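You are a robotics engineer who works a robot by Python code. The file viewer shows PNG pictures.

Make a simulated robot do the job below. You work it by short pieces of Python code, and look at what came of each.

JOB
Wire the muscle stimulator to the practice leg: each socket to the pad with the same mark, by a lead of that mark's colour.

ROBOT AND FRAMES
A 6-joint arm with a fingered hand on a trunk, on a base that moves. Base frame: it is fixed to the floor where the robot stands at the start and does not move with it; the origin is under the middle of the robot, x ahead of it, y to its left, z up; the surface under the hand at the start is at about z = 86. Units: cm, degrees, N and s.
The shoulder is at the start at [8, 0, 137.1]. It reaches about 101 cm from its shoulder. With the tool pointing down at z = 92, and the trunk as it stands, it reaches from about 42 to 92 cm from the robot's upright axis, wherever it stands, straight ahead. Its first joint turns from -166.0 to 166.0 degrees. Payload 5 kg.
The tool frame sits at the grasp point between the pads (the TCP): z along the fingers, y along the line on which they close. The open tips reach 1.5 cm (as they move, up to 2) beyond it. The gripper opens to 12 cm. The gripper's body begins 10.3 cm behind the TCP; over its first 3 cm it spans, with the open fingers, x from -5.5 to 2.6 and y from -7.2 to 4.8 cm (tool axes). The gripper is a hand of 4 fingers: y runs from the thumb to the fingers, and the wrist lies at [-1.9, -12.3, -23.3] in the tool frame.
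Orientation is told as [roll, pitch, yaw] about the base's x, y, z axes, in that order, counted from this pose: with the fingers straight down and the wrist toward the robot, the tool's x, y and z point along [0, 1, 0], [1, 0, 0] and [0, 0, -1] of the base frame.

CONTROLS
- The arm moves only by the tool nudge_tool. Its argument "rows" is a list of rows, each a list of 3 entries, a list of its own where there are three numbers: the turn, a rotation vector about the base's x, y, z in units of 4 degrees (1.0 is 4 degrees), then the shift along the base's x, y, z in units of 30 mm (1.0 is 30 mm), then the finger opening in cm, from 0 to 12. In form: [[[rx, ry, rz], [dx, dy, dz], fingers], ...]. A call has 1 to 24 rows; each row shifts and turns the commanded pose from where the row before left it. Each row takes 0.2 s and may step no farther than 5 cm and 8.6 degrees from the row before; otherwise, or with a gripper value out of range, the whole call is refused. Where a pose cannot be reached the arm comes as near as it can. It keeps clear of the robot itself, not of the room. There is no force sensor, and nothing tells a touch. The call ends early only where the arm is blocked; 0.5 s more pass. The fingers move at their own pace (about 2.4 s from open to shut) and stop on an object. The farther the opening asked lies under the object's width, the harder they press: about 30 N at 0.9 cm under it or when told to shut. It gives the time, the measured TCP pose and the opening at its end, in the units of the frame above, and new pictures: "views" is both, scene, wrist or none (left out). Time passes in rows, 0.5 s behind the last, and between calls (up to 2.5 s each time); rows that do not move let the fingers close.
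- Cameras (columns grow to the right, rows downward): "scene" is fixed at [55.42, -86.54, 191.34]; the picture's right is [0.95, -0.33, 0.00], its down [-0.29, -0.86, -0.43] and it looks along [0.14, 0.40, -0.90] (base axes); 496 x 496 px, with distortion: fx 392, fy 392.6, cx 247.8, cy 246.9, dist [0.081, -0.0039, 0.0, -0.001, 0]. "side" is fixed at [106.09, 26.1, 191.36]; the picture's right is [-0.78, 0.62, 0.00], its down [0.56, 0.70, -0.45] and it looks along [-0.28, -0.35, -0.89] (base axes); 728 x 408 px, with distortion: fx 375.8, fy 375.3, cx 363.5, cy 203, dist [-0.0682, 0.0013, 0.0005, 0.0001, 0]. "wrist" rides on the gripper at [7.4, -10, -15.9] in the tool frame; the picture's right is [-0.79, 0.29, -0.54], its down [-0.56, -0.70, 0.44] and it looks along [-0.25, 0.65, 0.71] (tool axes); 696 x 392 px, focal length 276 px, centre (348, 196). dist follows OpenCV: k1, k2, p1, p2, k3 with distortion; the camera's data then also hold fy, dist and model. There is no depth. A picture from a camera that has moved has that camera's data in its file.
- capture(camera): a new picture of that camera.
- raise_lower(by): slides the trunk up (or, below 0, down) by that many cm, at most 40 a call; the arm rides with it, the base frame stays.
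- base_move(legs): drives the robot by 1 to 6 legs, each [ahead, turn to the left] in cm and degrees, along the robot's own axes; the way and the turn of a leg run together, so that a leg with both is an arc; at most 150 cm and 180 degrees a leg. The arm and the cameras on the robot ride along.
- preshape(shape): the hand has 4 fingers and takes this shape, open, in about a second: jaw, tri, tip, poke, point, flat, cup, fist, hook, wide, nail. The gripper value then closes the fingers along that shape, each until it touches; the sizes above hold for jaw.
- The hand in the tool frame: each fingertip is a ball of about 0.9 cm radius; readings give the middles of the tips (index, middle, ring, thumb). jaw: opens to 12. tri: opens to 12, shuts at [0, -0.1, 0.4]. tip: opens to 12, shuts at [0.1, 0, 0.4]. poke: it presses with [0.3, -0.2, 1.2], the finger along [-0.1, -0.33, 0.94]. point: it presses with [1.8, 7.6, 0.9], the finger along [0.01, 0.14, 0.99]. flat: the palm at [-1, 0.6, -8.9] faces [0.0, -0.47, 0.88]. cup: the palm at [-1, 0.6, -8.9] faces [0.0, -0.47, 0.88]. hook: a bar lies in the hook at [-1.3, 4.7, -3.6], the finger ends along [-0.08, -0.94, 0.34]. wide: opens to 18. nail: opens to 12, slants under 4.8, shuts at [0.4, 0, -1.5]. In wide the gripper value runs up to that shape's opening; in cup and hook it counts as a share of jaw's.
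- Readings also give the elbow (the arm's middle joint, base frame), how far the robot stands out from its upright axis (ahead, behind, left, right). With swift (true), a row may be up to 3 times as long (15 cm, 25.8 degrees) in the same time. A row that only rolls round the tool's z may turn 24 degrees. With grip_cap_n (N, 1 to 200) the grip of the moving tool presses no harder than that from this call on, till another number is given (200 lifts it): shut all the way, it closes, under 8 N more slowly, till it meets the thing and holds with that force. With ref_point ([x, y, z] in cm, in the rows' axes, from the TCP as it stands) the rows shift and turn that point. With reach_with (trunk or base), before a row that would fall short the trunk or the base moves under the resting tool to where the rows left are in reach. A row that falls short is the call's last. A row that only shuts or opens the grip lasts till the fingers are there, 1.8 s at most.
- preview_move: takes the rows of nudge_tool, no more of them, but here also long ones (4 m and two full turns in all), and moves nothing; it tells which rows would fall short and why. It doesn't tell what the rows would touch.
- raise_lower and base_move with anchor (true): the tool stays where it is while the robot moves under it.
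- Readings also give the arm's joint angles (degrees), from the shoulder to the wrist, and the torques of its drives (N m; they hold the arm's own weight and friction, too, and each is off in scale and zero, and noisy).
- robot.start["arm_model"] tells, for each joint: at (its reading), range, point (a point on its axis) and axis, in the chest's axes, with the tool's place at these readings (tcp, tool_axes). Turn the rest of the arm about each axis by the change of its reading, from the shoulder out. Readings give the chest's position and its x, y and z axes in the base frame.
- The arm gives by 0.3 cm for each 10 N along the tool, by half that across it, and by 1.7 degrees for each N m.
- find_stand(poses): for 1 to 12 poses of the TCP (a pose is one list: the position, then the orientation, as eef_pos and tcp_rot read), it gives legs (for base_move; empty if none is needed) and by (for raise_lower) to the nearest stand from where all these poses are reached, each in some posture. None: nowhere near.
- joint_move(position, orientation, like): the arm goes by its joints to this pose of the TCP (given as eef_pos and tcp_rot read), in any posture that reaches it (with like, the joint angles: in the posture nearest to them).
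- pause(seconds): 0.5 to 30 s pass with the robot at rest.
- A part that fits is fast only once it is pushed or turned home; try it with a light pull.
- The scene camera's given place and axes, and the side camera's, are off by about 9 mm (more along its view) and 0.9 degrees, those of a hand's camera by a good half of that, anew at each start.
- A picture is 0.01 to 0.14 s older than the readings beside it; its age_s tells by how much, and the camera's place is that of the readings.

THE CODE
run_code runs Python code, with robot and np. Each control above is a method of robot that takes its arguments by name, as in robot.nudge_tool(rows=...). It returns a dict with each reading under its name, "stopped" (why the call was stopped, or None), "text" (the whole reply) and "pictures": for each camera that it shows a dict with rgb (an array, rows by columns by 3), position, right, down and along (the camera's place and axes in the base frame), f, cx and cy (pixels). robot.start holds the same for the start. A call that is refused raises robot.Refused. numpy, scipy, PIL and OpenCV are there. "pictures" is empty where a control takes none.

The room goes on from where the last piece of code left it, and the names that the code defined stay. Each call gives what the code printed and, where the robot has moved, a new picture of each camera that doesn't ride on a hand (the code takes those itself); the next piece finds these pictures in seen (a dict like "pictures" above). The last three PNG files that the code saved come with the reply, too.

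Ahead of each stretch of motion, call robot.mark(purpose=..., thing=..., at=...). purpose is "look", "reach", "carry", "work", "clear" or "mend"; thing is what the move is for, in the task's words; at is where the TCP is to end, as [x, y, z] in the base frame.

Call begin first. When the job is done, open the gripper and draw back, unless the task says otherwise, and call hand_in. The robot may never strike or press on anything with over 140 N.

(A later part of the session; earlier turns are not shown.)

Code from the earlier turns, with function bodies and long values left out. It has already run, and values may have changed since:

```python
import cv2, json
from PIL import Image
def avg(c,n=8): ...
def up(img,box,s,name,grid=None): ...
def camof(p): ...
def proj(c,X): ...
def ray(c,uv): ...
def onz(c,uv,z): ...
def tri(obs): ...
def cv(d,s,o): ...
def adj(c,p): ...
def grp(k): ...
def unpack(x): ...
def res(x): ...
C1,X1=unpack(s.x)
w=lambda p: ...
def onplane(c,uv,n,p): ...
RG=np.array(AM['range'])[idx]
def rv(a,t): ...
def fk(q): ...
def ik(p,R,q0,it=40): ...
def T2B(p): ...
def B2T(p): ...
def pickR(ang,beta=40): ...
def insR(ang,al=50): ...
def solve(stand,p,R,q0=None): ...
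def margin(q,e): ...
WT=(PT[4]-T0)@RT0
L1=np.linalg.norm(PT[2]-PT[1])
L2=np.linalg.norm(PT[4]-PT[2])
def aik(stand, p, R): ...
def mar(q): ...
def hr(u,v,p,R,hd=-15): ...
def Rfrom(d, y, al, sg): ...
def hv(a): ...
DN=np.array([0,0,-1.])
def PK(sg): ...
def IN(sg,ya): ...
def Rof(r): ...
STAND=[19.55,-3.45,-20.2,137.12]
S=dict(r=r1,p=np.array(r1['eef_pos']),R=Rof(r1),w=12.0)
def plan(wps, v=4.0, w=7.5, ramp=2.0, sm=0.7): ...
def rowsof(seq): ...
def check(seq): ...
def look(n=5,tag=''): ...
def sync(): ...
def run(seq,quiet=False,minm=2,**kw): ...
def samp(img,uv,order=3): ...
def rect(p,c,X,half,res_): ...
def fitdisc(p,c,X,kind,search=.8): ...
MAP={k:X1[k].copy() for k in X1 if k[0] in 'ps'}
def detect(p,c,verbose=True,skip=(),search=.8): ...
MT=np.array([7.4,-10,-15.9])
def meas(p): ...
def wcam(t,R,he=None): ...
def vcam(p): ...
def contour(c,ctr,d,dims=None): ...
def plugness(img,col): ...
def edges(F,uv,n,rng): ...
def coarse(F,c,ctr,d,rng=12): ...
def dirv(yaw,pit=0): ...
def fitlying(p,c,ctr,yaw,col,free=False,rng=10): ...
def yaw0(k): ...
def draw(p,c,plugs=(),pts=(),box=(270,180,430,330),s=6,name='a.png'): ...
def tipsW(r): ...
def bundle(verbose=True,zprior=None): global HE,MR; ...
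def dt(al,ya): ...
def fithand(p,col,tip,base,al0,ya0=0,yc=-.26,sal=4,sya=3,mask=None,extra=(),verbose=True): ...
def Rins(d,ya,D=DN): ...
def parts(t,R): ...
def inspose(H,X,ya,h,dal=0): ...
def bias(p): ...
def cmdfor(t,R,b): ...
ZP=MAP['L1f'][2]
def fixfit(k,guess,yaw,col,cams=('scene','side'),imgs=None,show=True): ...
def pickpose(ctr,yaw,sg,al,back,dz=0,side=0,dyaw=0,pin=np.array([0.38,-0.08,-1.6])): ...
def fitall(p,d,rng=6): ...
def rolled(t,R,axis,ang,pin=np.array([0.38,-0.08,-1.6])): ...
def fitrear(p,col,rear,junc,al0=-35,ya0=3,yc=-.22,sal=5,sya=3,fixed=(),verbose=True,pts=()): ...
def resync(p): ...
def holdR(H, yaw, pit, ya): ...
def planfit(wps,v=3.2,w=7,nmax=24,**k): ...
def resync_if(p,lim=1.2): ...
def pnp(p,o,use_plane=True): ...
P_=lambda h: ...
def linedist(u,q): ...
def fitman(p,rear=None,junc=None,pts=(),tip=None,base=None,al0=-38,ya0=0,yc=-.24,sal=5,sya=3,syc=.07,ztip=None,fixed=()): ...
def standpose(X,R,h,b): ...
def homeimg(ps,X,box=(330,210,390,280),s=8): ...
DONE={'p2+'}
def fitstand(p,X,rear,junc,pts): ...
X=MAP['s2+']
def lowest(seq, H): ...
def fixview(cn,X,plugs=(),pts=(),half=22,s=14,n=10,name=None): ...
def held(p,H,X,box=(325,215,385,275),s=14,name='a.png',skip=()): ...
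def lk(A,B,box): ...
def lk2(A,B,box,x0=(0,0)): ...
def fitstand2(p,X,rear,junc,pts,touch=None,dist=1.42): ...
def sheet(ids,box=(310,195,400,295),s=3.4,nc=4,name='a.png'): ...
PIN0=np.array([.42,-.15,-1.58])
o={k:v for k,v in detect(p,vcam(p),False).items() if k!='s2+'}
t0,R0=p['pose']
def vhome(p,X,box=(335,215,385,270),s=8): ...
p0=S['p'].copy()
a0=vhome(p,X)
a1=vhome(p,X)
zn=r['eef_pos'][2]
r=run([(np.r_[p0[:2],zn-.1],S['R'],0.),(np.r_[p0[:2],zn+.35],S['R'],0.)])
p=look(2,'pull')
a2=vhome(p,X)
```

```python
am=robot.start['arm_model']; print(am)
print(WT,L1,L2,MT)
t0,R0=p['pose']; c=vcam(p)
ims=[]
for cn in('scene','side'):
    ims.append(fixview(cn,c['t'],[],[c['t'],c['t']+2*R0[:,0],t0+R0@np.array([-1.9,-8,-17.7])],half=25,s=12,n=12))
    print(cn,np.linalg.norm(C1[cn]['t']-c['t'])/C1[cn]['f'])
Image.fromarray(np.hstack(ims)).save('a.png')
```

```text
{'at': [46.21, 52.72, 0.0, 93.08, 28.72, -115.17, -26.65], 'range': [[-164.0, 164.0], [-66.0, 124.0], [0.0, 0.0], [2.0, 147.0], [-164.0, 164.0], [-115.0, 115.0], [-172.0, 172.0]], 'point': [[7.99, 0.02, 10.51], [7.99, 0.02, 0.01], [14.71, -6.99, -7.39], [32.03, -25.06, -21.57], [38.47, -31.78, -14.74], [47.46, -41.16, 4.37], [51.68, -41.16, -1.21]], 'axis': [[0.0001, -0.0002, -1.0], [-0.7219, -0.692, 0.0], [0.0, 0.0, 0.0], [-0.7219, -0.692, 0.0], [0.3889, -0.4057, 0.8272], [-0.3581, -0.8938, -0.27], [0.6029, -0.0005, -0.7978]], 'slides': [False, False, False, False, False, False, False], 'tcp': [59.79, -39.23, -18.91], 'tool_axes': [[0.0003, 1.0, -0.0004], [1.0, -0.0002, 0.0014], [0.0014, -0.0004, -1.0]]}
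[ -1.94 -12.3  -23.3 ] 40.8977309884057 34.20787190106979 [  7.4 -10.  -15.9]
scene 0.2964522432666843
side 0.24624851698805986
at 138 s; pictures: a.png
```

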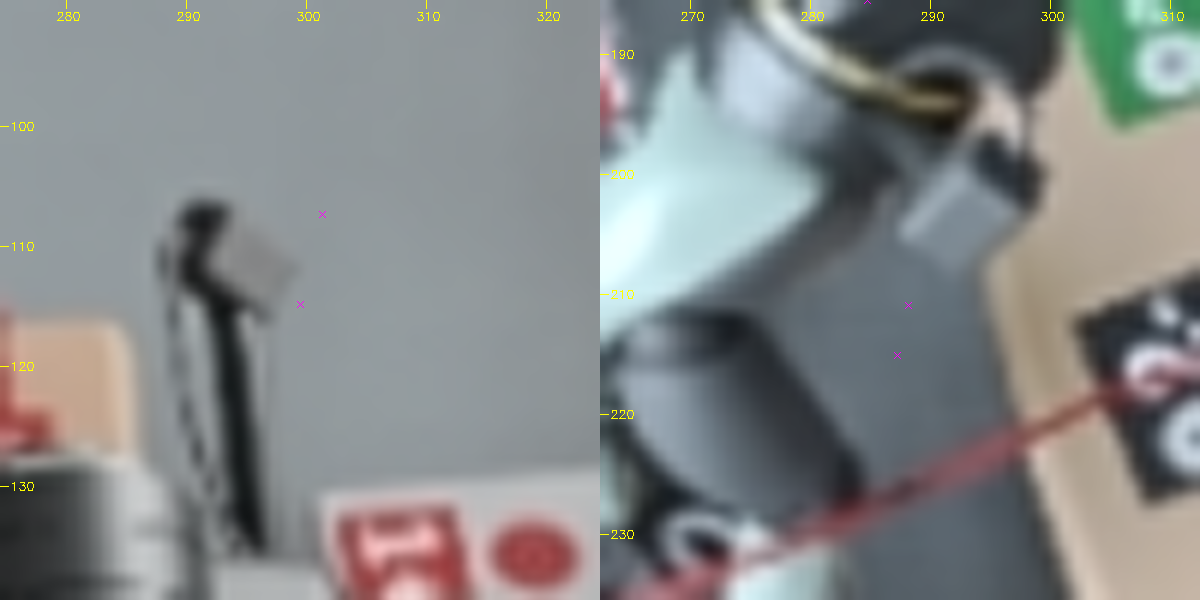

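```python
print(RG)
def q_(t,R,st=None):
    q=aik(STAND if st is None else st,t,R); return None if q is None else q.round()
np.set_printoptions(linewidth=200,suppress=True,precision=2)
for (u,v) in[(70,0),(70,-15),(70,-45),(70,-67),(70,52)]:
    print('pick at',u,v)
    for hd in(-180,-150,-135,-120,-90,-60,-45,-30,0,45,90,135):
        t,R=pickpose(T2B([u,v,ZP]),hd,1,70,.6,.2); q=aik(STAND,t,R); print('   hd',hd,None if q is None else q.round(),round(mar(q)))
H70=dict(al=71,ya=0,d=dt(71,0),tip=np.array([.42,-.2,-1.3])+3.35*dt(71,0))
for k in('s1+','s2-','s4+','sREF','p1-','pREF','p4-'):
    print(k,B2T(MAP[k]))
    for ya in(-30,0,30,60,90,115,140,170):
        t,R=inspose(H70,MAP[k],ya,-1.38,4); q=aik(STAND,t,R); print('   ya',ya,None if q is None else q.round(),round(mar(q)),parts(t,R)['cam'])
```

```text
[[-164.  164.]
 [ -66.  124.]
 [   2.  147.]
 [-164.  164.]
 [-115.  115.]
 [-172.  172.]]
pick at 70 0
   hd -180 [   9.   24.   81.   40. -127.  -79.] -12
   hd -150 [   1.   30.   73.   28. -136. -105.] -21
   hd -135 [  -3.   31.   71.   19. -140. -120.] -25
   hd -120 [  -7.   30.   71.    8. -143. -137.] -28
   hd -90 [ -15.   26.   79.  -17. -144. -174.] -29
   hd -60 [ -21.   18.   91.  -37. -137.  151.] -22
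   hd -45 [ -24.   13.   98.  -43. -132.  137.] -17
   hd -30 [ -26.    8.  105.  -46. -124.  124.] -9
   hd 0 [ -24.   -3.  118.  -43. -105.  100.] 10
   hd 45 [ -6. -14. 128. -14. -75.  51.] 19
   hd 90 [ 15.  -6. 121.  28. -84.  -9.] 26
   hd 135 [  17.   11.  102.   44. -108.  -45.] 7
pick at 70 -15
   hd -180 [  23.   33.   67.   32. -130.  -97.] -15
   hd -150 [  15.   36.   62.   15. -137. -127.] -22
   hd -135 [  12.   35.   63.    4. -140. -143.] -25
   hd -120 [   8.   33.   67.   -8. -141. -160.] -26
   hd -90 [   1.   25.   80.  -30. -138.  164.] -23
   hd -60 [  -4.   15.   95.  -44. -128.  133.] -13
   hd -45 [  -5.   10.  103.  -46. -120.  120.] -5
   hd -30 [  -5.    4.  110.  -45. -111.  108.] 4
   hd 0 [  2.  -6. 121. -34. -90.  82.] 25
   hd 45 [ 24.  -9. 124.   6. -74.  23.] 23
   hd 90 [ 36.   5. 109.  37. -93. -25.] 22
   hd 135 [  33.   21.   87.   44. -115.  -60.] 0
pick at 70 -45
   hd -180 None -99
   hd -150 None -99
   hd -135 None -99
   hd -120 None -99
   hd -90 [  28.   44.   46.  -37. -111.  146.] 4
   hd -60 [  28.   29.   74.  -42. -101.  114.] 14
   hd -45 [ 29.  23.  84. -40. -93. 100.] 22
   hd -30 [ 32.  18.  91. -34. -85.  85.] 30
   hd 0 [ 41.  14.  97. -13. -72.  50.] 43
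   hd 45 [ 54.  21.  87.  25. -75.  -7.] 40
   hd 90 [ 57.  41.  53.  41. -90. -54.] 25
   hd 135 None -99
pick at 70 -67
   hd -180 None -99
   hd -150 None -99
   hd -135 None -99
   hd -120 None -99
   hd -90 None -99
   hd -60 None -99
   hd -45 [ 45.  53.  28. -40. -64. 104.] 26
   hd -30 [ 48.  45.  44. -31. -61.  82.] 42
   hd 0 [ 55.  42.  50.  -5. -51.  38.] 48
   hd 45 None -99
   hd 90 None -99
   hd 135 None -99
pick at 70 52
   hd -180 [-42.  44.  46.  41. -82. -49.] 33
   hd -150 None -99
   hd -135 None -99
   hd -120 None -99
   hd -90 None -99
   hd -60 None -99
   hd -45 None -99
   hd -30 None -99
   hd 0 None -99
   hd 45 [-68.  32.  69. -41. -94. 109.] 21
   hd 90 [-59.  19.  89. -20. -72.  60.] 43
   hd 135 [-46.  24.  82.  20. -69.   2.] 46
s1+ [105.5   16.66  91.89]
   ya -30 None -99 [104.7, 36.9, 93.2]
   ya 0 None -99 [94.7, 33.8, 93.2]
   ya 30 [-30.  41.  49. -65. -48.  -3.] 47 [87.6, 26.1, 93.2]
   ya 60 [-20.  29.  70. -12. -28. -64.] 68 [85.3, 15.9, 93.2]
   ya 90 [  -9.   31.   65.   54.  -43. -134.] 38 [88.4, 5.9, 93.2]
   ya 115 [  -2.   47.   38.   73.  -67. -164.] 8 [94.6, -0.4, 93.2]
   ya 140 None -99 [102.8, -3.4, 93.2]
   ya 170 None -99 [113.2, -2.1, 93.2]
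s2- [105.95   4.09  91.89]
   ya -30 None -99 [105.1, 24.3, 93.2]
   ya 0 None -99 [95.1, 21.2, 93.2]
   ya 30 [-18.  33.  62. -54. -41. -18.] 60 [88.0, 13.5, 93.2]
   ya 60 [ -7.  26.  74.  14. -29. -90.] 72 [85.7, 3.3, 93.2]
   ya 90 [   3.   33.   62.   62.  -53. -144.] 28 [88.8, -6.7, 93.2]
   ya 115 None -99 [95.0, -12.9, 93.2]
   ya 140 None -99 [103.2, -16.0, 93.2]
   ya 170 None -99 [113.6, -14.6, 93.2]
s4+ [106.41  -8.49  91.89]
   ya -30 None -99 [105.6, 11.7, 93.2]
   ya 0 [-13.  53.  24. -76. -57.  18.] 22 [95.6, 8.6, 93.2]
   ya 30 [ -6.  31.  66. -40. -33. -33.] 64 [88.5, 0.9, 93.2]
   ya 60 [   5.   29.   70.   36.  -33. -113.] 59 [86.2, -9.3, 93.2]
   ya 90 [  15.   41.   49.   69.  -61. -155.] 17 [89.3, -19.3, 93.2]
   ya 115 None -99 [95.5, -25.5, 93.2]
   ya 140 None -99 [103.7, -28.5, 93.2]
   ya 170 None -99 [114.1, -27.2, 93.2]
sREF [106.87 -21.06  91.89]
   ya -30 None -99 [106.1, -0.8, 93.2]
   ya 0 [ -3.  52.  26. -76. -47.  13.] 24 [96.1, -4.0, 93.2]
   ya 30 [  6.  34.  61. -22. -25. -52.] 59 [89.0, -11.6, 93.2]
   ya 60 [  17.   36.   58.   54.  -38. -134.] 38 [86.7, -21.9, 93.2]
   ya 90 None -99 [89.8, -31.9, 93.2]
   ya 115 None -99 [95.9, -38.1, 93.2]
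   ya 140 None -99 [104.1, -41.1, 93.2]
   ya 170 None -99 [114.5, -39.8, 93.2]
p1- [84.61 22.11 91.11]
   ya -30 None -99 [83.8, 42.3, 92.4]
   ya 0 [-47.  34.  60. -72. -94.  12.] 21 [73.8, 39.2, 92.4]
   ya 30 [-46.  16.  89. -63. -69. -10.] 46 [66.7, 31.5, 92.4]
   ya 60 [-36.   3. 105. -31. -42. -45.] 42 [64.4, 21.3, 92.4]
   ya 90 [ -19.    2.  107.   36.  -45. -112.] 40 [67.5, 11.3, 92.4]
   ya 115 [  -8.   10.   96.   63.  -70. -139.] 33 [73.7, 5.1, 92.4]
   ya 140 [  -4.   23.   77.   72.  -94. -156.] 16 [81.9, 2.1, 92.4]
   ya 170 [  -5.   47.   36.   66. -115.  177.] -5 [92.3, 3.4, 92.4]
pREF [88.   -3.38 91.11]
   ya -30 [-22.  38.  53. -72. -98.  16.] 17 [87.2, 16.8, 92.4]
   ya 0 [-22.  18.  85. -66. -74.  -6.] 41 [77.2, 13.7, 92.4]
   ya 30 [-14.   5. 104. -40. -46. -36.] 43 [70.1, 6.0, 92.4]
   ya 60 [   3.    1.  108.   26.  -41. -101.] 39 [67.8, -4.2, 92.4]
   ya 90 [  17.   10.   97.   63.  -70. -139.] 33 [70.9, -14.2, 92.4]
   ya 115 [  21.   23.   78.   72.  -94. -155.] 17 [77.1, -20.4, 92.4]
   ya 140 [  20.   40.   48.   70. -113. -175.] -3 [85.3, -23.4, 92.4]
   ya 170 None -99 [95.7, -22.1, 92.4]
p4- [ 84.79 -19.83  91.11]
   ya -30 [ -7.  27.  72. -71. -86.   4.] 29 [84.0, 0.4, 92.4]
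   ya 0 [ -3.  11.  96. -56. -59. -19.] 51 [74.0, -2.7, 92.4]
   ya 30 [ 10.   2. 107.  -8. -37. -68.] 40 [66.9, -10.4, 92.4]
   ya 60 [  27.    5.  103.   51.  -55. -126.] 44 [64.6, -20.6, 92.4]
   ya 90 [  36.   18.   86.   70.  -85. -150.] 22 [67.7, -30.6, 92.4]
   ya 115 [  36.   34.   60.   72. -106. -167.] 5 [73.9, -36.8, 92.4]
   ya 140 None -99 [82.1, -39.9, 92.4]
   ya 170 None -99 [92.5, -38.5, 92.4]
at 138 s; pictures: none, as the robot has not moved
```

```python
def stand(u,v,hd,z):
    b=T2B([u,v,0]); return [b[0],b[1],hd-15,z]
print(B2T([STAND[0],STAND[1],0]),STAND)
def best(t,R,u,v,hd=-5.2,zs=(105,113,121,129,137,145,151,155.5)):
    o=[(mar(aik(stand(u,v,hd,z),t,R)),z) for z in zs]; m=max(o); return '%3d@%3d'%(max(m[0],-30),m[1])
for bv in(1.7,-20,-35):
    print('base v',bv)
    for (u,v) in[(63,0),(70,0),(75,0),(66,-58),(72,-58),(78,-52),(70,-67),(70,52),(70,35)]:
        print('  ',(u,v),' | '.join('%4d:%s'%(hd,best(*pickpose(T2B([u,v,ZP]),hd,1,70,.6,.2),19.8,bv)) for hd in(-135,-115,-90,-70,-55,-40,60,90,120)))
    for k in('s1+','s2-','s4+','sREF','p1-','pEMG','pREF','p4-'):
        print('  ',k,' | '.join('%4d:%s'%(ya,best(*inspose(H70,MAP[k],ya,-1.38,4),19.8,bv)) for ya in(0,20,45,60,90,110)))
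```

```text
[19.78  1.73  0.  ] [19.55, -3.45, -20.2, 137.09]
base v 1.7
   (63, 0) -135:  0@155 | -115: -2@155 |  -90: -3@155 |  -70: -7@155 |  -55:  1@155 |  -40:  6@155 |   60: 42@155 |   90: 48@155 |  120: 34@155
   (70, 0) -135:  0@151 | -115: -2@151 |  -90:  6@155 |  -70: -4@151 |  -55:  4@155 |  -40: 10@155 |   60: 49@155 |   90: 55@155 |  120: 38@155
   (75, 0) -135: -2@145 | -115: -5@145 |  -90:  6@151 |  -70: -5@155 |  -55:  3@155 |  -40: 14@155 |   60: 55@155 |   90: 59@155 |  120: 41@155
   (66, -58) -135:-30@155 | -115:-30@155 |  -90:  9@129 |  -70: 22@137 |  -55: 39@145 |  -40: 46@145 |   60: 41@137 |   90: 13@113 |  120:-30@155
   (72, -58) -135:-30@155 | -115:-30@155 |  -90:  3@113 |  -70: 17@129 |  -55: 31@137 |  -40: 40@145 |   60: 37@129 |   90:-30@155 |  120:-30@155
   (78, -52) -135:-30@155 | -115:-30@155 |  -90:-30@155 |  -70: 15@129 |  -55: 28@137 |  -40: 36@145 |   60: 42@137 |   90: 19@113 |  120:-30@155
   (70, -67) -135:-30@155 | -115:-30@155 |  -90:-30@155 |  -70: 17@113 |  -55: 33@129 |  -40: 38@129 |   60:-30@155 |   90:-30@155 |  120:-30@155
   (70, 52) -135:-30@155 | -115:-30@155 |  -90:-30@155 |  -70:-30@155 |  -55:-30@155 |  -40:-30@155 |   60: 47@151 |   90: 63@151 |  120: 61@151
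   (70, 35) -135:  2@137 | -115:-13@129 |  -90:-16@129 |  -70:-21@129 |  -55: -8@137 |  -40:-12@137 |   60: 53@155 |   90: 65@155 |  120: 68@155
   s1+    0: 27@105 |   20: 48@129 |   45: 70@129 |   60: 68@137 |   90: 55@121 |  110: 38@121
   s2-    0: 40@121 |   20: 58@129 |   45: 69@137 |   60: 72@137 |   90: 48@121 |  110: 31@121
   s4+    0: 46@121 |   20: 66@129 |   45: 69@137 |   60: 66@129 |   90: 40@121 |  110: 25@113
   sREF    0: 55@121 |   20: 65@129 |   45: 72@129 |   60: 59@121 |   90: 35@113 |  110:-30@155
   p1-    0: 26@145 |   20: 45@151 |   45: 71@151 |   60: 69@155 |   90: 46@145 |  110: 37@129
   pEMG    0: 32@145 |   20: 53@151 |   45: 69@151 |   60: 70@155 |   90: 43@137 |  110: 36@129
   pREF    0: 49@151 |   20: 71@151 |   45: 68@155 |   60: 51@145 |   90: 38@129 |  110: 21@129
   p4-    0: 66@151 |   20: 69@155 |   45: 51@145 |   60: 43@137 |   90: 25@129 |  110:  9@137
base v -20
   (63, 0) -135: 12@155 | -115: 12@155 |  -90: 10@155 |  -70:  5@155 |  -55:  3@155 |  -40: -5@151 |   60: 49@155 |   90: 47@155 |  120: 53@155
   (70, 0) -135:  0@145 | -115: -1@145 |  -90: -5@145 |  -70: -9@145 |  -55:  0@151 |  -40: -2@151 |   60: 55@155 |   90: 55@155 |  120: 58@155
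   (75, 0) -135: -5@137 | -115: -7@137 |  -90:-12@137 |  -70:-16@137 |  -55: -3@145 |  -40: -2@145 |   60: 62@155 |   90: 62@155 |  120: 58@155
   (66, -58) -135:-12@137 | -115: -5@145 |  -90: 12@151 |  -70: 24@155 |  -55: 31@155 |  -40: 40@155 |   60: 55@155 |   90: 39@155 |  120: 16@145
   (72, -58) -135:-10@129 | -115: -7@137 |  -90:  8@145 |  -70: 21@151 |  -55: 33@155 |  -40: 41@155 |   60: 56@155 |   90: 41@151 |  120: 12@137
   (78, -52) -135:-14@121 | -115:-11@129 |  -90: -3@137 |  -70: 12@151 |  -55: 25@151 |  -40: 38@155 |   60: 58@151 |   90: 45@151 |  120: 21@145
   (70, -67) -135:-30@155 | -115: -3@129 |  -90:  4@137 |  -70: 27@151 |  -55: 35@151 |  -40: 47@155 |   60: 48@151 |   90: 26@145 |  120: 12@129
   (70, 52) -135:-30@155 | -115:-30@155 |  -90:-30@155 |  -70:-30@155 |  -55:-30@155 |  -40:-30@155 |   60: 18@105 |   90: 40@121 |  120: 47@121
   (70, 35) -135:-30@155 | -115:-30@155 |  -90:-30@155 |  -70:-30@155 |  -55:-30@155 |  -40:-30@155 |   60: 41@145 |   90: 56@145 |  120: 64@145
   s1+    0:-30@155 |   20:-30@155 |   45: 51@105 |   60: 61@113 |   90: 67@121 |  110: 53@113
   s2-    0:-30@155 |   20: 42@113 |   45: 61@121 |   60: 69@129 |   90: 61@121 |  110: 43@113
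   s4+    0: 31@105 |   20: 50@129 |   45: 71@129 |   60: 68@137 |   90: 54@121 |  110: 35@121
   sREF    0: 42@121 |   20: 61@129 |   45: 67@137 |   60: 69@137 |   90: 47@121 |  110: 29@113
   p1-    0:-30@155 |   20: 28@129 |   45: 51@137 |   60: 64@137 |   90: 70@145 |  110: 52@137
   pEMG    0: 15@121 |   20: 35@137 |   45: 57@145 |   60: 69@145 |   90: 67@145 |  110: 49@129
   pREF    0: 31@145 |   20: 49@151 |   45: 71@151 |   60: 67@151 |   90: 44@137 |  110: 40@129
   p4-    0: 45@155 |   20: 65@155 |   45: 64@155 |   60: 56@151 |   90: 37@137 |  110: 24@137
base v -35
   (63, 0) -135:  8@145 | -115:  9@145 |  -90:-12@137 |  -70:-15@137 |  -55:  2@145 |  -40: -3@145 |   60: 46@155 |   90: 59@155 |  120: 62@155
   (70, 0) -135:  5@137 | -115: -9@129 |  -90:-11@129 |  -70:-17@129 |  -55:-21@129 |  -40: -9@137 |   60: 52@155 |   90: 67@155 |  120: 69@155
   (75, 0) -135:  6@129 | -115:-17@113 |  -90:-30@155 |  -70:-26@113 |  -55:-21@121 |  -40:-13@129 |   60: 56@155 |   90: 70@155 |  120: 63@155
   (66, -58) -135:  1@151 | -115:  6@155 |  -90:  0@155 |  -70: 11@155 |  -55: 17@155 |  -40: 26@155 |   60: 58@155 |   90: 40@155 |  120: 26@155
   (72, -58) -135:  2@145 | -115: -4@145 |  -90: -1@151 |  -70: 12@155 |  -55: 19@155 |  -40: 27@155 |   60: 63@155 |   90: 45@155 |  120: 33@155
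   (78, -52) -135: -5@137 | -115:-12@137 |  -90: -6@145 |  -70:  7@151 |  -55: 15@155 |  -40: 25@155 |   60: 67@155 |   90: 52@155 |  120: 37@155
   (70, -67) -135:-12@137 | -115: -3@145 |  -90:  5@151 |  -70: 19@155 |  -55: 26@155 |  -40: 34@155 |   60: 59@155 |   90: 43@155 |  120: 28@151
   (70, 52) -135:-30@155 | -115:-30@155 |  -90:-30@155 |  -70:-30@155 |  -55:-30@155 |  -40:-30@155 |   60:-30@155 |   90:-30@155 |  120:-30@155
   (70, 35) -135:-30@155 | -115:-30@155 |  -90:-30@155 |  -70:-30@155 |  -55:-30@155 |  -40:-30@155 |   60: 26@121 |   90: 47@129 |  120: 51@129
   s1+    0:-30@155 |   20:-30@155 |   45:-30@155 |   60:-30@155 |   90: 47@105 |  110: 39@105
   s2-    0:-30@155 |   20:-30@155 |   45: 44@105 |   60: 59@113 |   90: 64@113 |  110: 53@113
   s4+    0:-30@155 |   20: 35@105 |   45: 62@121 |   60: 67@121 |   90: 63@121 |  110: 45@113
   sREF    0: 15@105 |   20: 49@121 |   45: 70@129 |   60: 69@129 |   90: 56@121 |  110: 37@113
   p1-    0:-30@155 |   20:-30@155 |   45: 40@113 |   60: 54@121 |   90: 72@129 |  110: 71@129
   pEMG    0:-30@155 |   20:-30@155 |   45: 46@129 |   60: 61@129 |   90: 70@137 |  110: 63@129
   pREF    0: 20@129 |   20: 36@137 |   45: 62@145 |   60: 71@145 |   90: 63@145 |  110: 48@129
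   p4-    0: 30@151 |   20: 48@151 |   45: 67@155 |   60: 67@155 |   90: 39@137 |  110: 38@129
at 138 s; pictures: none, as the robot has not moved
```

```python
sc=avg('scene',16); sd=avg('side',16); IM=dict(scene=sc,side=sd)
def ortho(q,c,ur,vr,z,res=.08,name=None,grid=5):
    us=np.arange(ur[1],ur[0],-res); vs=np.arange(vr[1],vr[0],-res)   # rows: u downwards decreasing; cols: v decreasing to the right
    U,V=np.meshgrid(us,vs,indexing='ij'); A=np.c_[U.ravel(),V.ravel(),np.full(U.size,z)]; Bm=np.array([T2B(e) for e in np.eye(3)]); uv=proj(c,A@Bm).astype(np.float32)
    if 'R' in c: uv[((A@Bm-c['t'])@c['R'][:,2])<1]=-10
    im=cv2.remap(q['rgb'],uv[:,0].reshape(U.shape),uv[:,1].reshape(U.shape),cv2.INTER_CUBIC).copy()
    for u in np.arange(np.ceil(ur[0]/grid)*grid,ur[1],grid):
        y=int((ur[1]-u)/res); cv2.line(im,(0,y),(8,y),(255,255,0),1); cv2.putText(im,'%d'%u,(10,y+4),0,.4,(255,255,0),1)
    for v in np.arange(np.ceil(vr[0]/grid)*grid,vr[1],grid):
        x=int((vr[1]-v)/res); cv2.line(im,(x,0),(x,8),(255,255,0),1); cv2.putText(im,'%d'%v,(x-8,20),0,.4,(255,255,0),1)
    if name: Image.fromarray(im).save(name)
    return im
a=ortho(sc,C1['scene'],(57,80),(-75,62),ZP,.1); b_=ortho(sd,C1['side'],(57,80),(-75,62),ZP,.1)
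Image.fromarray(np.vstack([a,b_])).save('a.png')
t0,R0=p['pose']; fixview('side',t0+R0@np.array([0,0,-4.]),[],[t0+R0@np.array(x) for x in p['r']['fingertips']]+[t0+R0@np.array(x) for x in[(.4,-4.3,-2.2),(.8,4.6,-4),(1.5,3.2,-8.5),(1.2,-5,-9)]],half=36,s=12,n=16,name='b.png')
draw(p,vcam(p),[],[t0+R0@np.array(x) for x in p['r']['fingertips']]+[t0+R0@np.array(x) for x in[(.4,-4.3,-2.2),(.8,4.6,-4),(1.5,3.2,-8.5),(1.2,-5,-9)]],(300,110,560,380),3.4,'c.png')
```

```text
at 138 s; pictures: a.png, b.png, c.png
```

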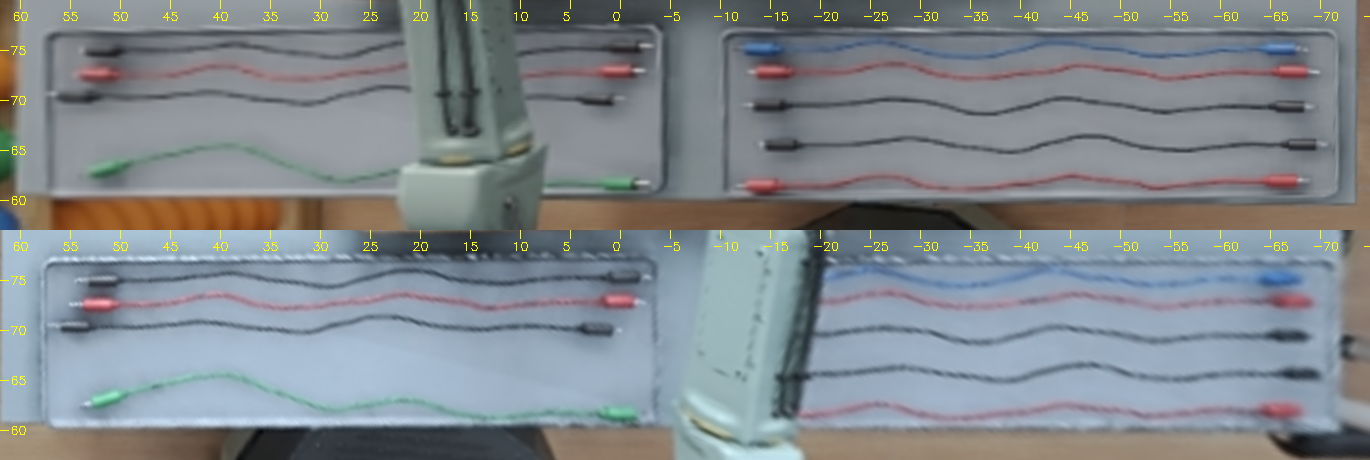

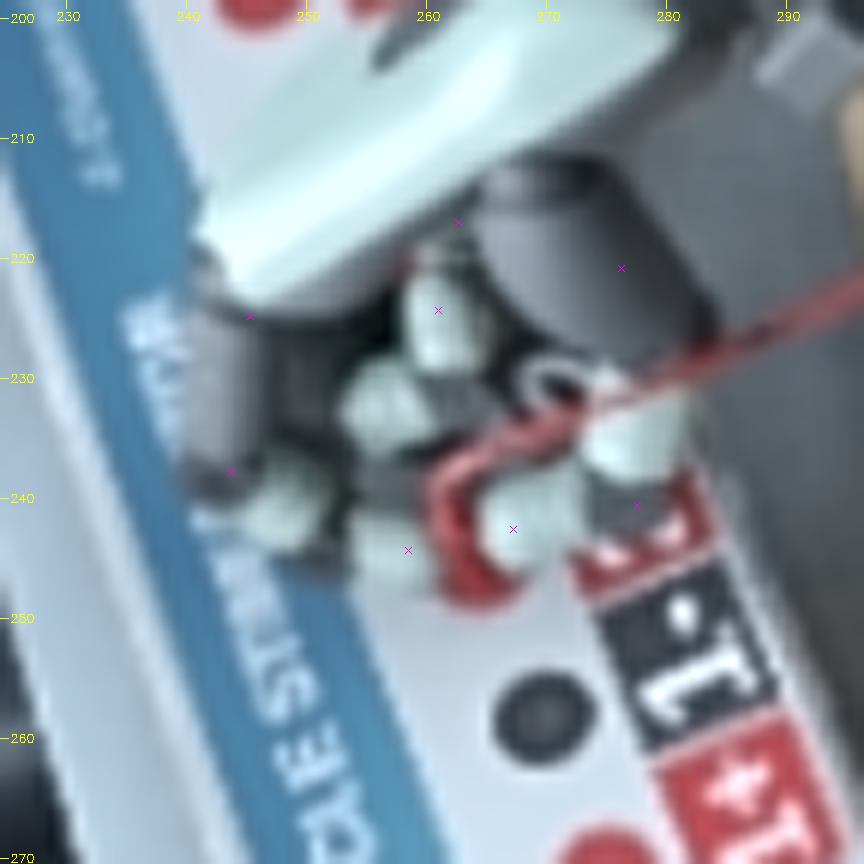

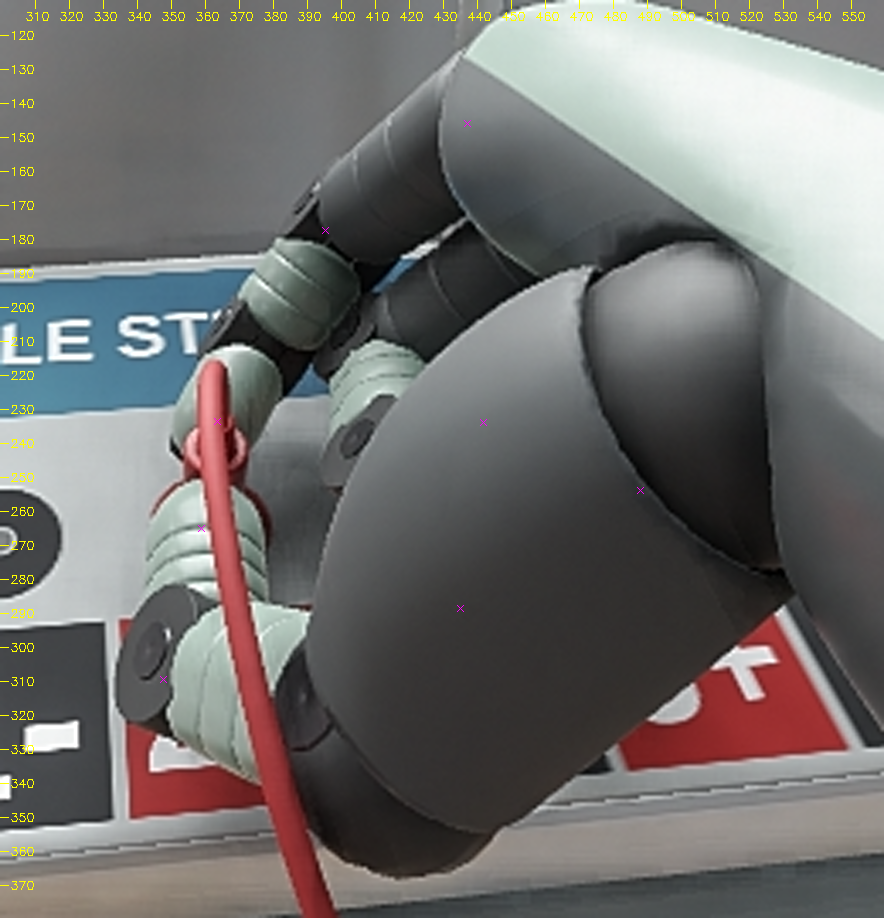

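```python
def stsh(su,sv,z,hd=-5):  # stand from the shoulder's place
    return stand(su-7.99*np.cos(np.radians(hd)),sv-7.99*np.sin(np.radians(hd)),hd,z)
PO={}
for nm,(u,v,hd) in dict(L3n90=(69,2.2,-90),L3n70=(69,2.2,-70),L3n55=(69,2.2,-55),L2n90=(69,0,-90),L5n90=(65,0,-90),Rf90=(69,-58,-90),Rf110=(69,-58,-110),Rf70=(69,-58,-70),R1f=(74,-35,-90),Rn=(68,-16,90),Lf=(69,52,90),Lf2=(72,44,115)).items():
    PO[nm]=pickpose(T2B([u,v,ZP]),hd,1,70,.6,.2)
for k,ya in(('s1+',60),('s1-',60),('s2-',103),('s3-',103),('s4-',103),('sREF',103),('p2-',70),('p3+',70),('p4-',88),('p1-',60),('pEMG',80)):
    PO[k]=inspose(H70,MAP[k],ya,-1.38,4)
zs=(121,129,137,143,149,155.5)
for su,sv in((27.7,1),(27,-13),(31,-13),(31,-20)):
    print('shoulder',su,sv,zs)
    print('   '+' | '.join('%s '%k+','.join('%d'%max(-20,mar(aik(stsh(su,sv,z),*PO[k]))) for z in zs) for k in PO))
```

```text
shoulder 27.7 1 (121, 129, 137, 143, 149, 155.5)
   L3n90 -20,-20,-20,-20,-10,4 | L3n70 -20,-20,-20,-18,-9,-5 | L3n55 -20,-20,-20,-14,-6,2 | L2n90 -20,-20,-20,-20,-10,4 | L5n90 -20,-20,-20,-20,-13,-1 | Rf90 4,-20,-20,-20,-20,-20 | Rf110 -20,-20,-20,-20,-20,-20 | Rf70 6,14,25,-20,-20,-20 | R1f -20,-14,-3,6,-20,-20 | Rn 0,9,19,27,35,44 | Lf 19,30,42,51,60,54 | Lf2 20,32,44,54,64,61 | s1+ 59,66,68,57,41,-20 | s1- 57,64,70,59,44,-20 | s2- 38,27,14,-2,-20,-20 | s3- 31,20,4,-20,-20,-20 | s4- 22,9,-20,-20,-20,-20 | sREF -20,-20,-20,-20,-20,-20 | p2- 27,34,43,52,46,18 | p3+ 39,46,36,26,14,-2 | p4- 22,27,23,14,3,-5 | p1- 24,32,41,50,61,69 | pEMG 24,31,41,50,40,16
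shoulder 27 -13 (121, 129, 137, 143, 149, 155.5)
   L3n90 -20,-20,-20,-15,-2,-20 | L3n70 -20,-20,-20,-16,-5,-20 | L3n55 -20,-20,-20,-16,-7,-1 | L2n90 -20,-20,-20,-16,-4,-20 | L5n90 -20,-20,-20,-20,-10,5 | Rf90 -15,-7,2,12,-20,-20 | Rf110 -19,-9,-20,-20,-20,-20 | Rf70 -7,0,7,15,25,-20 | R1f -20,-20,-15,-6,-2,-20 | Rn 2,16,25,33,43,55 | Lf 30,40,51,43,-20,-20 | Lf2 30,41,53,61,48,17 | s1+ 68,62,49,32,-20,-20 | s1- 67,67,55,41,-20,-20 | s2- 45,34,20,4,-20,-20 | s3- 40,29,15,-1,-20,-20 | s4- 34,23,8,-20,-20,-20 | sREF 26,14,-20,-20,-20,-20 | p2- 33,40,49,58,69,60 | p3+ 29,36,46,40,26,7 | p4- 29,36,33,23,13,0 | p1- 41,48,58,67,65,47 | pEMG 32,39,49,58,68,40
shoulder 31 -13 (121, 129, 137, 143, 149, 155.5)
   L3n90 -20,-20,-20,-20,-9,8 | L3n70 -20,-20,-20,-20,-10,4 | L3n55 -20,-20,-20,-19,-9,-1 | L2n90 -20,-20,-20,-20,-10,5 | L5n90 -20,-20,-20,-20,-14,-1 | Rf90 -17,-10,-1,7,16,-20 | Rf110 -20,-15,-3,-20,-20,-20 | Rf70 -8,-1,6,13,22,27 | R1f -20,-20,-18,-10,0,-6 | Rn 0,10,20,29,38,51 | Lf 27,36,47,50,32,-20 | Lf2 28,39,50,60,57,37 | s1+ 63,72,61,49,28,-20 | s1- 60,67,67,55,39,-20 | s2- 45,40,27,15,-3,-20 | s3- 40,34,22,10,-7,-20 | s4- 35,29,16,4,-20,-20 | sREF 31,22,8,-20,-20,-20 | p2- 26,33,43,51,62,68 | p3+ 22,30,39,39,27,9 | p4- 23,30,32,23,13,0 | p1- 36,43,53,62,71,55 | pEMG 25,33,42,51,62,68
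shoulder 31 -20 (121, 129, 137, 143, 149, 155.5)
   L3n90 -20,-20,-20,-15,-2,-20 | L3n70 -20,-20,-20,-17,-5,-20 | L3n55 -20,-20,-20,-17,-6,6 | L2n90 -20,-20,-20,-17,-5,-20 | L5n90 -20,-20,-20,-20,-10,5 | Rf90 -20,-17,-8,0,9,-20 | Rf110 -20,-20,-12,-2,-6,-20 | Rf70 -15,-8,0,7,15,25 | R1f -20,-20,-20,-14,-5,-4 | Rn 0,7,17,26,36,48 | Lf 34,44,35,-20,-20,-20 | Lf2 34,45,56,52,34,-20 | s1+ 65,61,48,31,-20,-20 | s1- 64,68,56,43,-20,-20 | s2- 50,43,30,17,-5,-20 | s3- 45,39,26,14,-5,-20 | s4- 40,33,21,9,-3,-20 | sREF 35,27,15,1,-20,-20 | p2- 31,38,48,57,68,61 | p3+ 20,27,37,46,36,15 | p4- 18,26,36,28,17,4 | p1- 46,54,61,67,58,37 | pEMG 32,39,49,58,69,60
at 138 s; pictures: none, as the robot has not moved
```

```python
t0,R0=p['pose']; cw=vcam(p)
def tt(w_,s_):
    o=tri([(cw,w_),(C1['side'],s_)]); X_=o[0] if isinstance(o,tuple) else o
    return (R0.T@(X_-t0)).round(2), (proj(cw,X_)[0]-w_).round(1),(proj(C1['side'],X_)[0]-s_).round(1)
print('idx ball',tt((363,232),(257.3,244.6)))
print('idx distal mid',tt((369,222),(255.5,244)))
print('idx DIP',tt((376,209),(251.5,243.3)))
print('idx mid phal',tt((387,196),(248.3,240.8)))
print('idx PIP',tt((397,180),(243.5,238)))
print('th ball',tt((360,267),(267.5,242.5)))
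print('th DIP',tt((354,305),(276.5,240)))
print('th prox',tt((372,312),(277.5,234.5)))
print('mid DIP',tt((410,240),(262.5,232.5)))
print('mid phal',tt((410,222),(256.5,232)))
print('mid PIP',tt((406,206),(251,232)))
```

```text
idx ball (array([ 0.4 ,  1.38, -1.22]), array([ 1. , -0.8]), array([0.2, 0.2]))
idx distal mid (array([ 0.49,  1.9 , -1.63]), array([-0.6,  0.5]), array([-0.1, -0.1]))
idx DIP (array([ 0.45,  2.97, -1.94]), array([-0.9,  0.6]), array([-0.2, -0.2]))
idx mid phal (array([ 0.43,  3.71, -2.84]), array([-1.3,  0.8]), array([-0.2, -0.3]))
idx PIP (array([ 0.46,  4.79, -3.76]), array([-0.1,  0. ]), array([-0., -0.]))
th ball (array([ 0.09, -1.37, -1.58]), array([ 0., -0.]), array([0., 0.]))
th DIP (array([ 0.14, -3.96, -2.27]), array([-0.1,  0.1]), array([-0., -0.]))
th prox (array([ 0.02, -4.49, -3.94]), array([ 0.4, -0.6]), array([0.1, 0. ]))
mid DIP (array([-0.64, -0.23, -4.68]), array([-3.3,  2. ]), array([-0.5, -0.6]))
mid phal (array([-0.61,  1.25, -4.73]), array([ 0.6, -0.3]), array([0.1, 0.1]))
mid PIP (array([-0.34,  2.55, -4.73]), array([ 4.4, -2.4]), array([0.6, 0.9]))
at 138 s; pictures: none, as the robot has not moved
```

```python
def caps(w):
    w=max(w,.4)
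    iB=(.45,.85+.53*w,-1.38); iD=(.45,2.7+.53*w,-1.95-.05*w); iP=(.5,4.55+.45*w,-3.8); iM=(1.,3.4,-8.5)
    tB=(.22,-1.3-.33*w,-1.65); tD=(.15,-3.85-.33*w,-2.27); tM=(0,-4.7-.25*w,-5.2)
    kz=-4.6+.6*min(max(w-.6,0),2)
    C=[('idx1',iB,iD,.88,.92),('idx2',iD,iP,.92,.98),('idx3',iP,iM,.98,1.2),('th1',tB,tD,.95,1.05),('th2',tD,tM,1.05,1.2),('thenar',(.3,-4.4,-6.8),(.5,-3.8,-10.5),2.1,2.2)]
    for nm,x,dz in(('mid',-1.05,0),('ring',-3.35,-.3)):
        C+=[(nm,(x,-.4,kz-2+dz),(x,.2,kz+dz),.9,.92),(nm,(x,.2,kz+dz),(x,2.9,kz+dz),.92,.95),(nm,(x,2.9,kz+dz),(x-.3,3.4,-8.5),.95,1.2)]
    C+=[('palm',(1.,3.,-9),(.5,-3,-14),1.8,2.),('palm',(-4,3.,-9),(-4,-3,-14),1.8,2.),('wrist',(-1.9,-6,-15),(-1.9,-12.3,-23.3),3.3,4.3),
        ('cam',(7.85,-11.1,-17.1),(8.2,-12.1,-18.2),1.5,.95),('stalk',(8.2,-12.1,-18.2),(1,-9,-18),.5,.5)]
    P_=[];r_=[];n_=[]
    for nm,a,b,ra,rb in C:
        a=np.array(a,float);b=np.array(b,float); m=max(2,int(np.linalg.norm(b-a)/(.4*min(ra,rb)+.05))+1)
        for s in np.linspace(0,1,m): P_.append(a+(b-a)*s); r_.append(ra+(rb-ra)*s); n_.append(nm)
    return np.array(P_),np.array(r_),np.array(n_)
BM=np.array([B2T(e) for e in np.eye(3)])   # row-vector base -> table
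def armpts(q,st):
    _,_,ps,_=fk(q); Rc=rv([0,0,1],st[2]); o=np.array([st[0],st[1],st[3]]); E=Rc@ps[2]+o; W=Rc@ps[4]+o
    s=np.linspace(0,1,9)[:,None]; return E+(W-E)*s, np.r_[7,6,5.5,5,4.5,4.5,4.5,4.5,4.5]
p0=S['p'].copy(); z0=S['r']['eef_pos'][2]
r=run([(p0+[0,0,.17],S['R'],0.)]); print('rise',r['eef_pos'][2]-z0,r['joint torques'])
q=aik(STAND,S['p'],S['R']); print(B2T(armpts(q,STAND)[0][0]),B2T(r['elbow']))
if r['eef_pos'][2]-z0<.13:
    DONE.add('s2+'); R=S['R']; pn=np.r_[p0[:2],z0]
    c3,y3=fixfit('L3f',T2B([70.3,54.5,ZP]),90,'black',imgs=IM)
    th,Rh=pickpose(c3,90,1,70,.6,.2); th=th+T2B([-.5,-1,6.5])
    robot.mark(purpose='clear',thing='red lead plug in socket 2+',at=[float(x) for x in pn+T2B([-.8,-4.5,3])])
    seq=[(pn,R,2.2),(pn,R,2.2)]; r=run(seq,quiet=True)
    seq=plan([(pn+hv(-110)*2.2+[0,0,.3],R,2.2,.4),(pn+T2B([-1,-4.8,2.2]),R,2.2,.5),(pn+T2B([-2,-5.5,8]),R,2.2,.8)],v=3.5,ramp=1.5); print(check(seq)); r=run(seq)
```

```text
t 138.9 tab [106.26   8.75  92.77] err [-0.1  -0.02  0.05] [ 0.16  0.06 -0.06] w 0.08 tips [0.57, 1.03, -1.32] [-0.04, -1.35, -1.73] trunk 137.1
rise 0.519999999999996 [0.68, 24.93, 1.07, 15.88, 1.49, 2.17, 0.16]
[ 55.49   0.1  107.08] [ 55.25   0.05 106.91]
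at 139 s; pictures: scene, side
```

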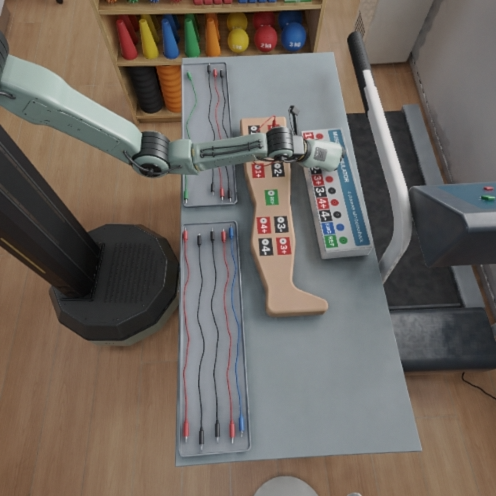

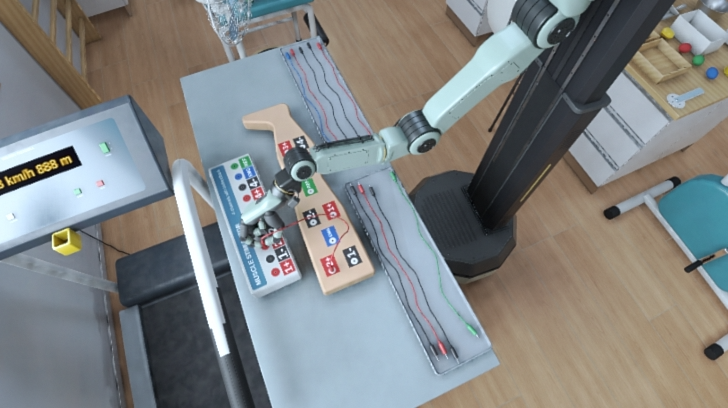

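```python
p=look(4,'after pull'); a=vhome(p,X,(325,205,395,285),10); Image.fromarray(a).save('a.png')
print(S['r']['text'])
```

```text
pnp ['s1+', 's1-'] [-0.06 -0.02 -0.05] res 0.6
pinch [-0.01  0.05  2.38] [0.68, 24.93, 1.07, 15.88, 1.49, 2.17, 0.16]
time_s: 138.9
eef_pos: [104.9, -19.05, 92.77]
tcp_rot: [35.0, -0.7, -34.8]
width: 0.08
shape: nail
fingertips: [[0.57, 1.03, -1.32], [-1.11, -0.23, -6.8], [-3.34, -0.46, -7.81], [-0.04, -1.35, -1.73]]
joint angles: [-3.3, 36.9, 0.0, 65.7, 17.5, -55.8, 26.0]
joint torques: [0.68, 24.93, 1.07, 15.88, 1.49, 2.17, 0.16]
elbow: [53.38, -14.25, 106.91]
joints allow a turn about the tool's z of: [70.0, -60.0]
trunk travel left (down, up): [-65.1, 18.9]
robot x, y, heading: [19.23, -3.53, -20.2]
stands out: [91.2, 29.6, 33.8, 33.8]
chest position: [19.7, -3.46, 137.1]
chest axes: [[0.9385, -0.3454, -0.0008], [0.3454, 0.9385, -0.0002], [0.0008, -0.0001, 1.0]]
at 139 s; pictures: a.png
```

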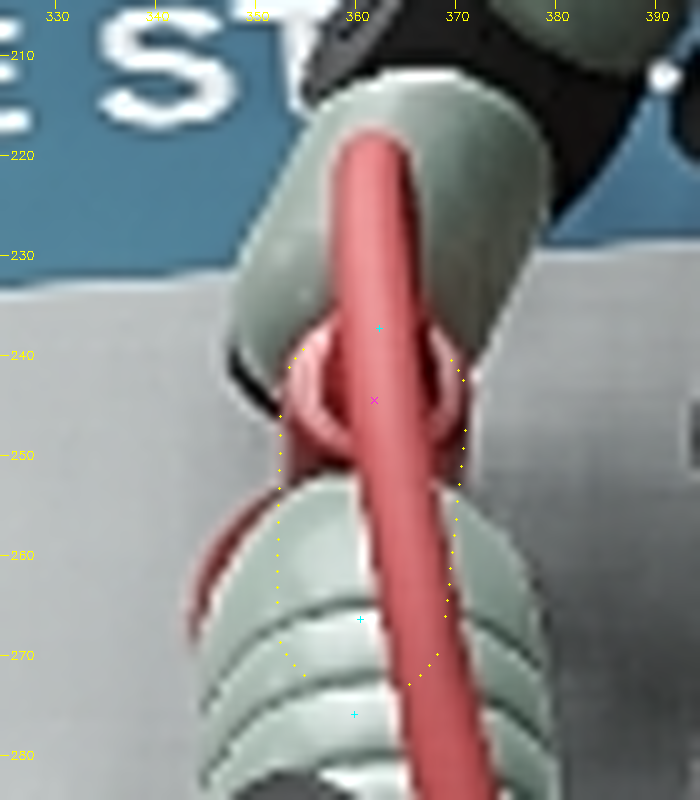

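```python
p0=S['p'].copy()
r=run([(p0+[0,0,-.4],S['R'],0.),(p0+[0,0,-.9],S['R'],0.)],grip_cap_n=18)
p=look(2,'repress'); a=vhome(p,X,(325,205,395,285),10); Image.fromarray(a).save('a.png')
```

```text
t 139.7 tab [106.33   8.74  92.72] err [-0.03 -0.03  0.9 ] [ 0.18 -0.48 -0.05] w 0.16 tips [0.52, 1.02, -1.29] [0.11, -1.53, -1.55] trunk 137.22
pnp ['s1+', 's1-'] [-0.04  0.03 -0.01] res 0.4
pinch [0.13 0.03 2.36] [1.59, 17.46, 0.91, 9.04, -0.52, 0.83, -0.25]
at 140 s; pictures: scene, side, a.png
```

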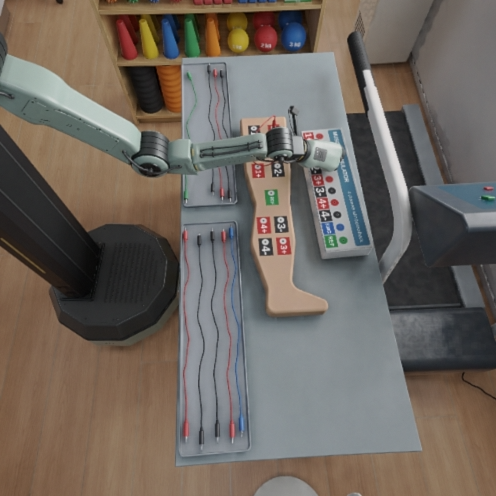

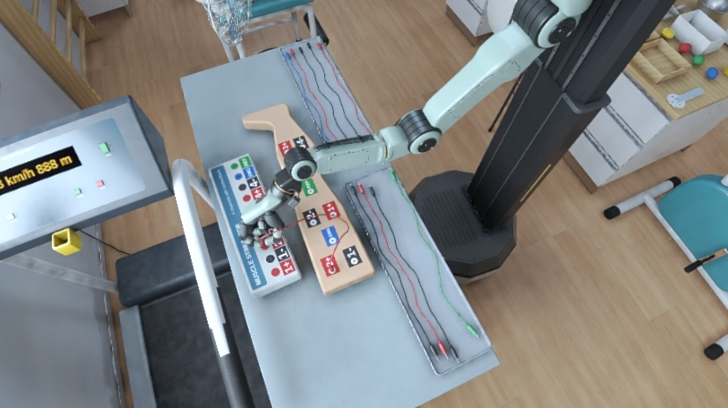

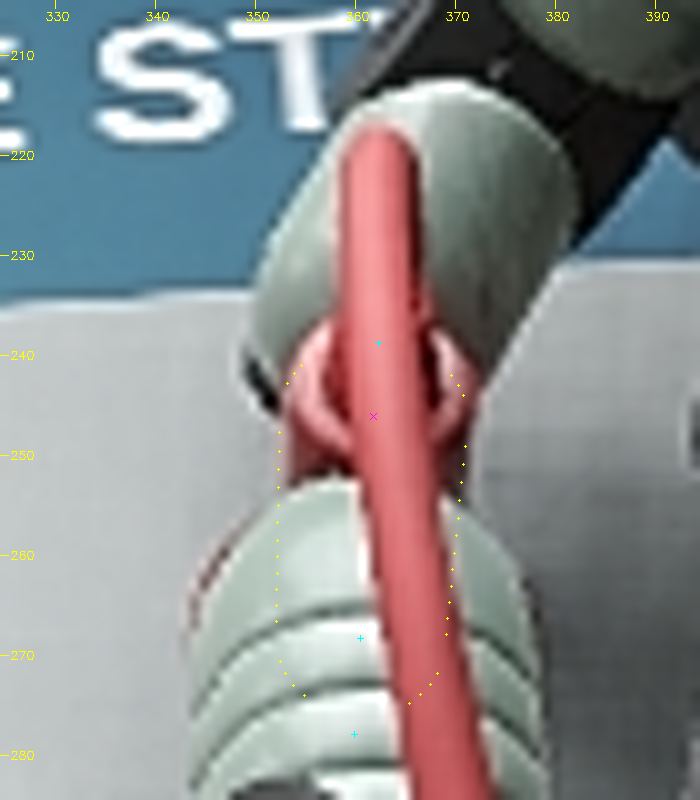

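```python
p0=S['p'].copy()
r=run([(p0+[0,0,-.3],S['R'],0.),(p0+[0,0,-.6],S['R'],0.)],grip_cap_n=22)
p=look(2,'repress2'); a=vhome(p,X,(325,205,395,285),10); Image.fromarray(a).save('a.png')
```

```text
t 140.5 tab [106.48   8.6   92.38] err [ 0.12 -0.16  1.16] [ 0.11 -0.67 -0.15] w 0.19 tips [0.52, 1.02, -1.29] [0.11, -1.53, -1.55] trunk 137.23
pnp ['s1+', 's1-'] [-0.06  0.06 -0.01] res 0.5
pinch [ 0.15 -0.01  2.  ] [1.12, 15.6, 1.2, 8.09, -0.96, 0.72, -0.23]
at 140 s; pictures: scene, side, a.png
```

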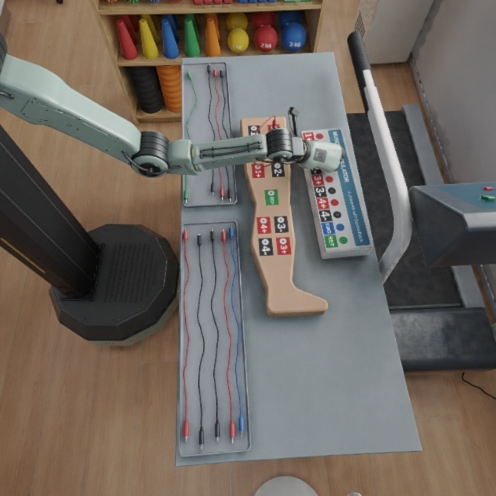

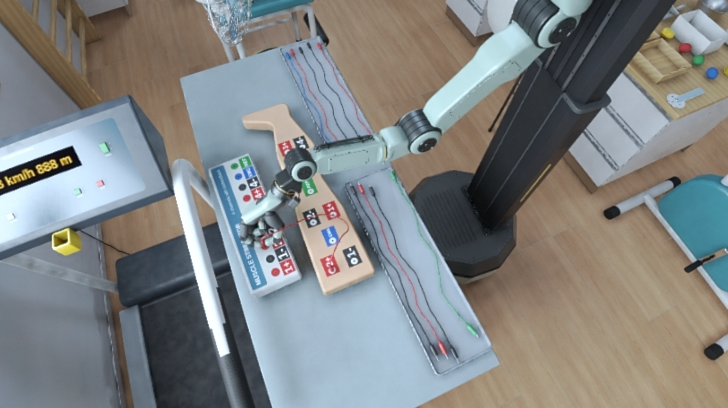

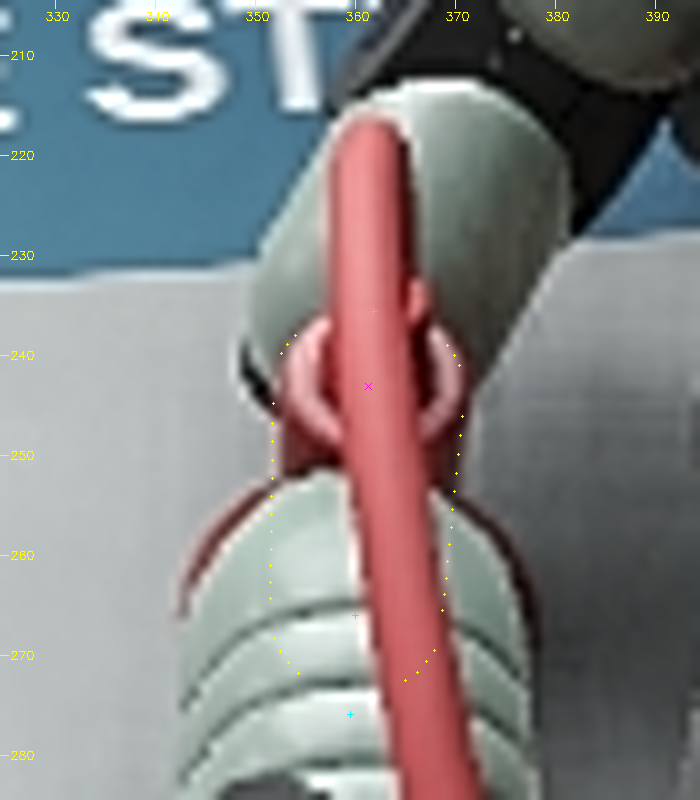

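```python
p0=S['p'].copy(); z0=S['r']['eef_pos'][2]
r=run([(p0+[0,0,-.3],S['R'],0.)]); print('sink',z0-r['eef_pos'][2],r['joint torques'])
p=look(1,'bottomed'); a=vhome(p,X,(335,215,385,270),9)
if z0-r['eef_pos'][2]<.08:
    DONE.add('s2+'); R=S['R']; pn=np.r_[p0[:2],z0]
    robot.mark(purpose='clear',thing='red lead plug in socket 2+',at=[float(x) for x in pn+T2B([-2,-5.5,8])])
    r=run([(pn+[0,0,-1.0],R,2.2),(pn+[0,0,-.6],R,2.2),(pn+[0,0,-.3],R,2.2)])
    p=look(2,'released'); b_=vhome(p,X,(335,215,385,270),9); a=np.hstack([a,b_])
Image.fromarray(a).save('a.png')
```

```text
t 140.8 tab [106.49   8.61  92.35] err [ 0.13 -0.16  1.43] [ 0.17 -0.79 -0.05] w 0.24 tips [0.52, 1.02, -1.29] [0.17, -1.48, -1.77] trunk 137.19
sink 0.030000000000001137 [1.17, 14.48, 1.14, 6.08, -1.23, 0.33, -0.39]
pnp ['s1+', 's1-'] [-0.07  0.08 -0.01] res 0.5
pinch [ 0.15 -0.01  1.99] [1.17, 14.48, 1.14, 6.08, -1.23, 0.33, -0.39]
t 142.7 tab [106.2    8.8   91.86] err [-0.16  0.03 -0.22] [0.07 0.09 0.04] w 2.35 tips [0.42, 2.16, -1.39] [0.42, -2.07, -1.69] trunk 137.13
pnp ['s1+', 's1-'] [-0.02  0.    0.01] res 0.5
pinch [0.01 0.07 1.58] [-0.06, 19.69, 1.15, 11.39, 0.72, 1.16, -0.09]
at 143 s; pictures: scene, side, a.png
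```

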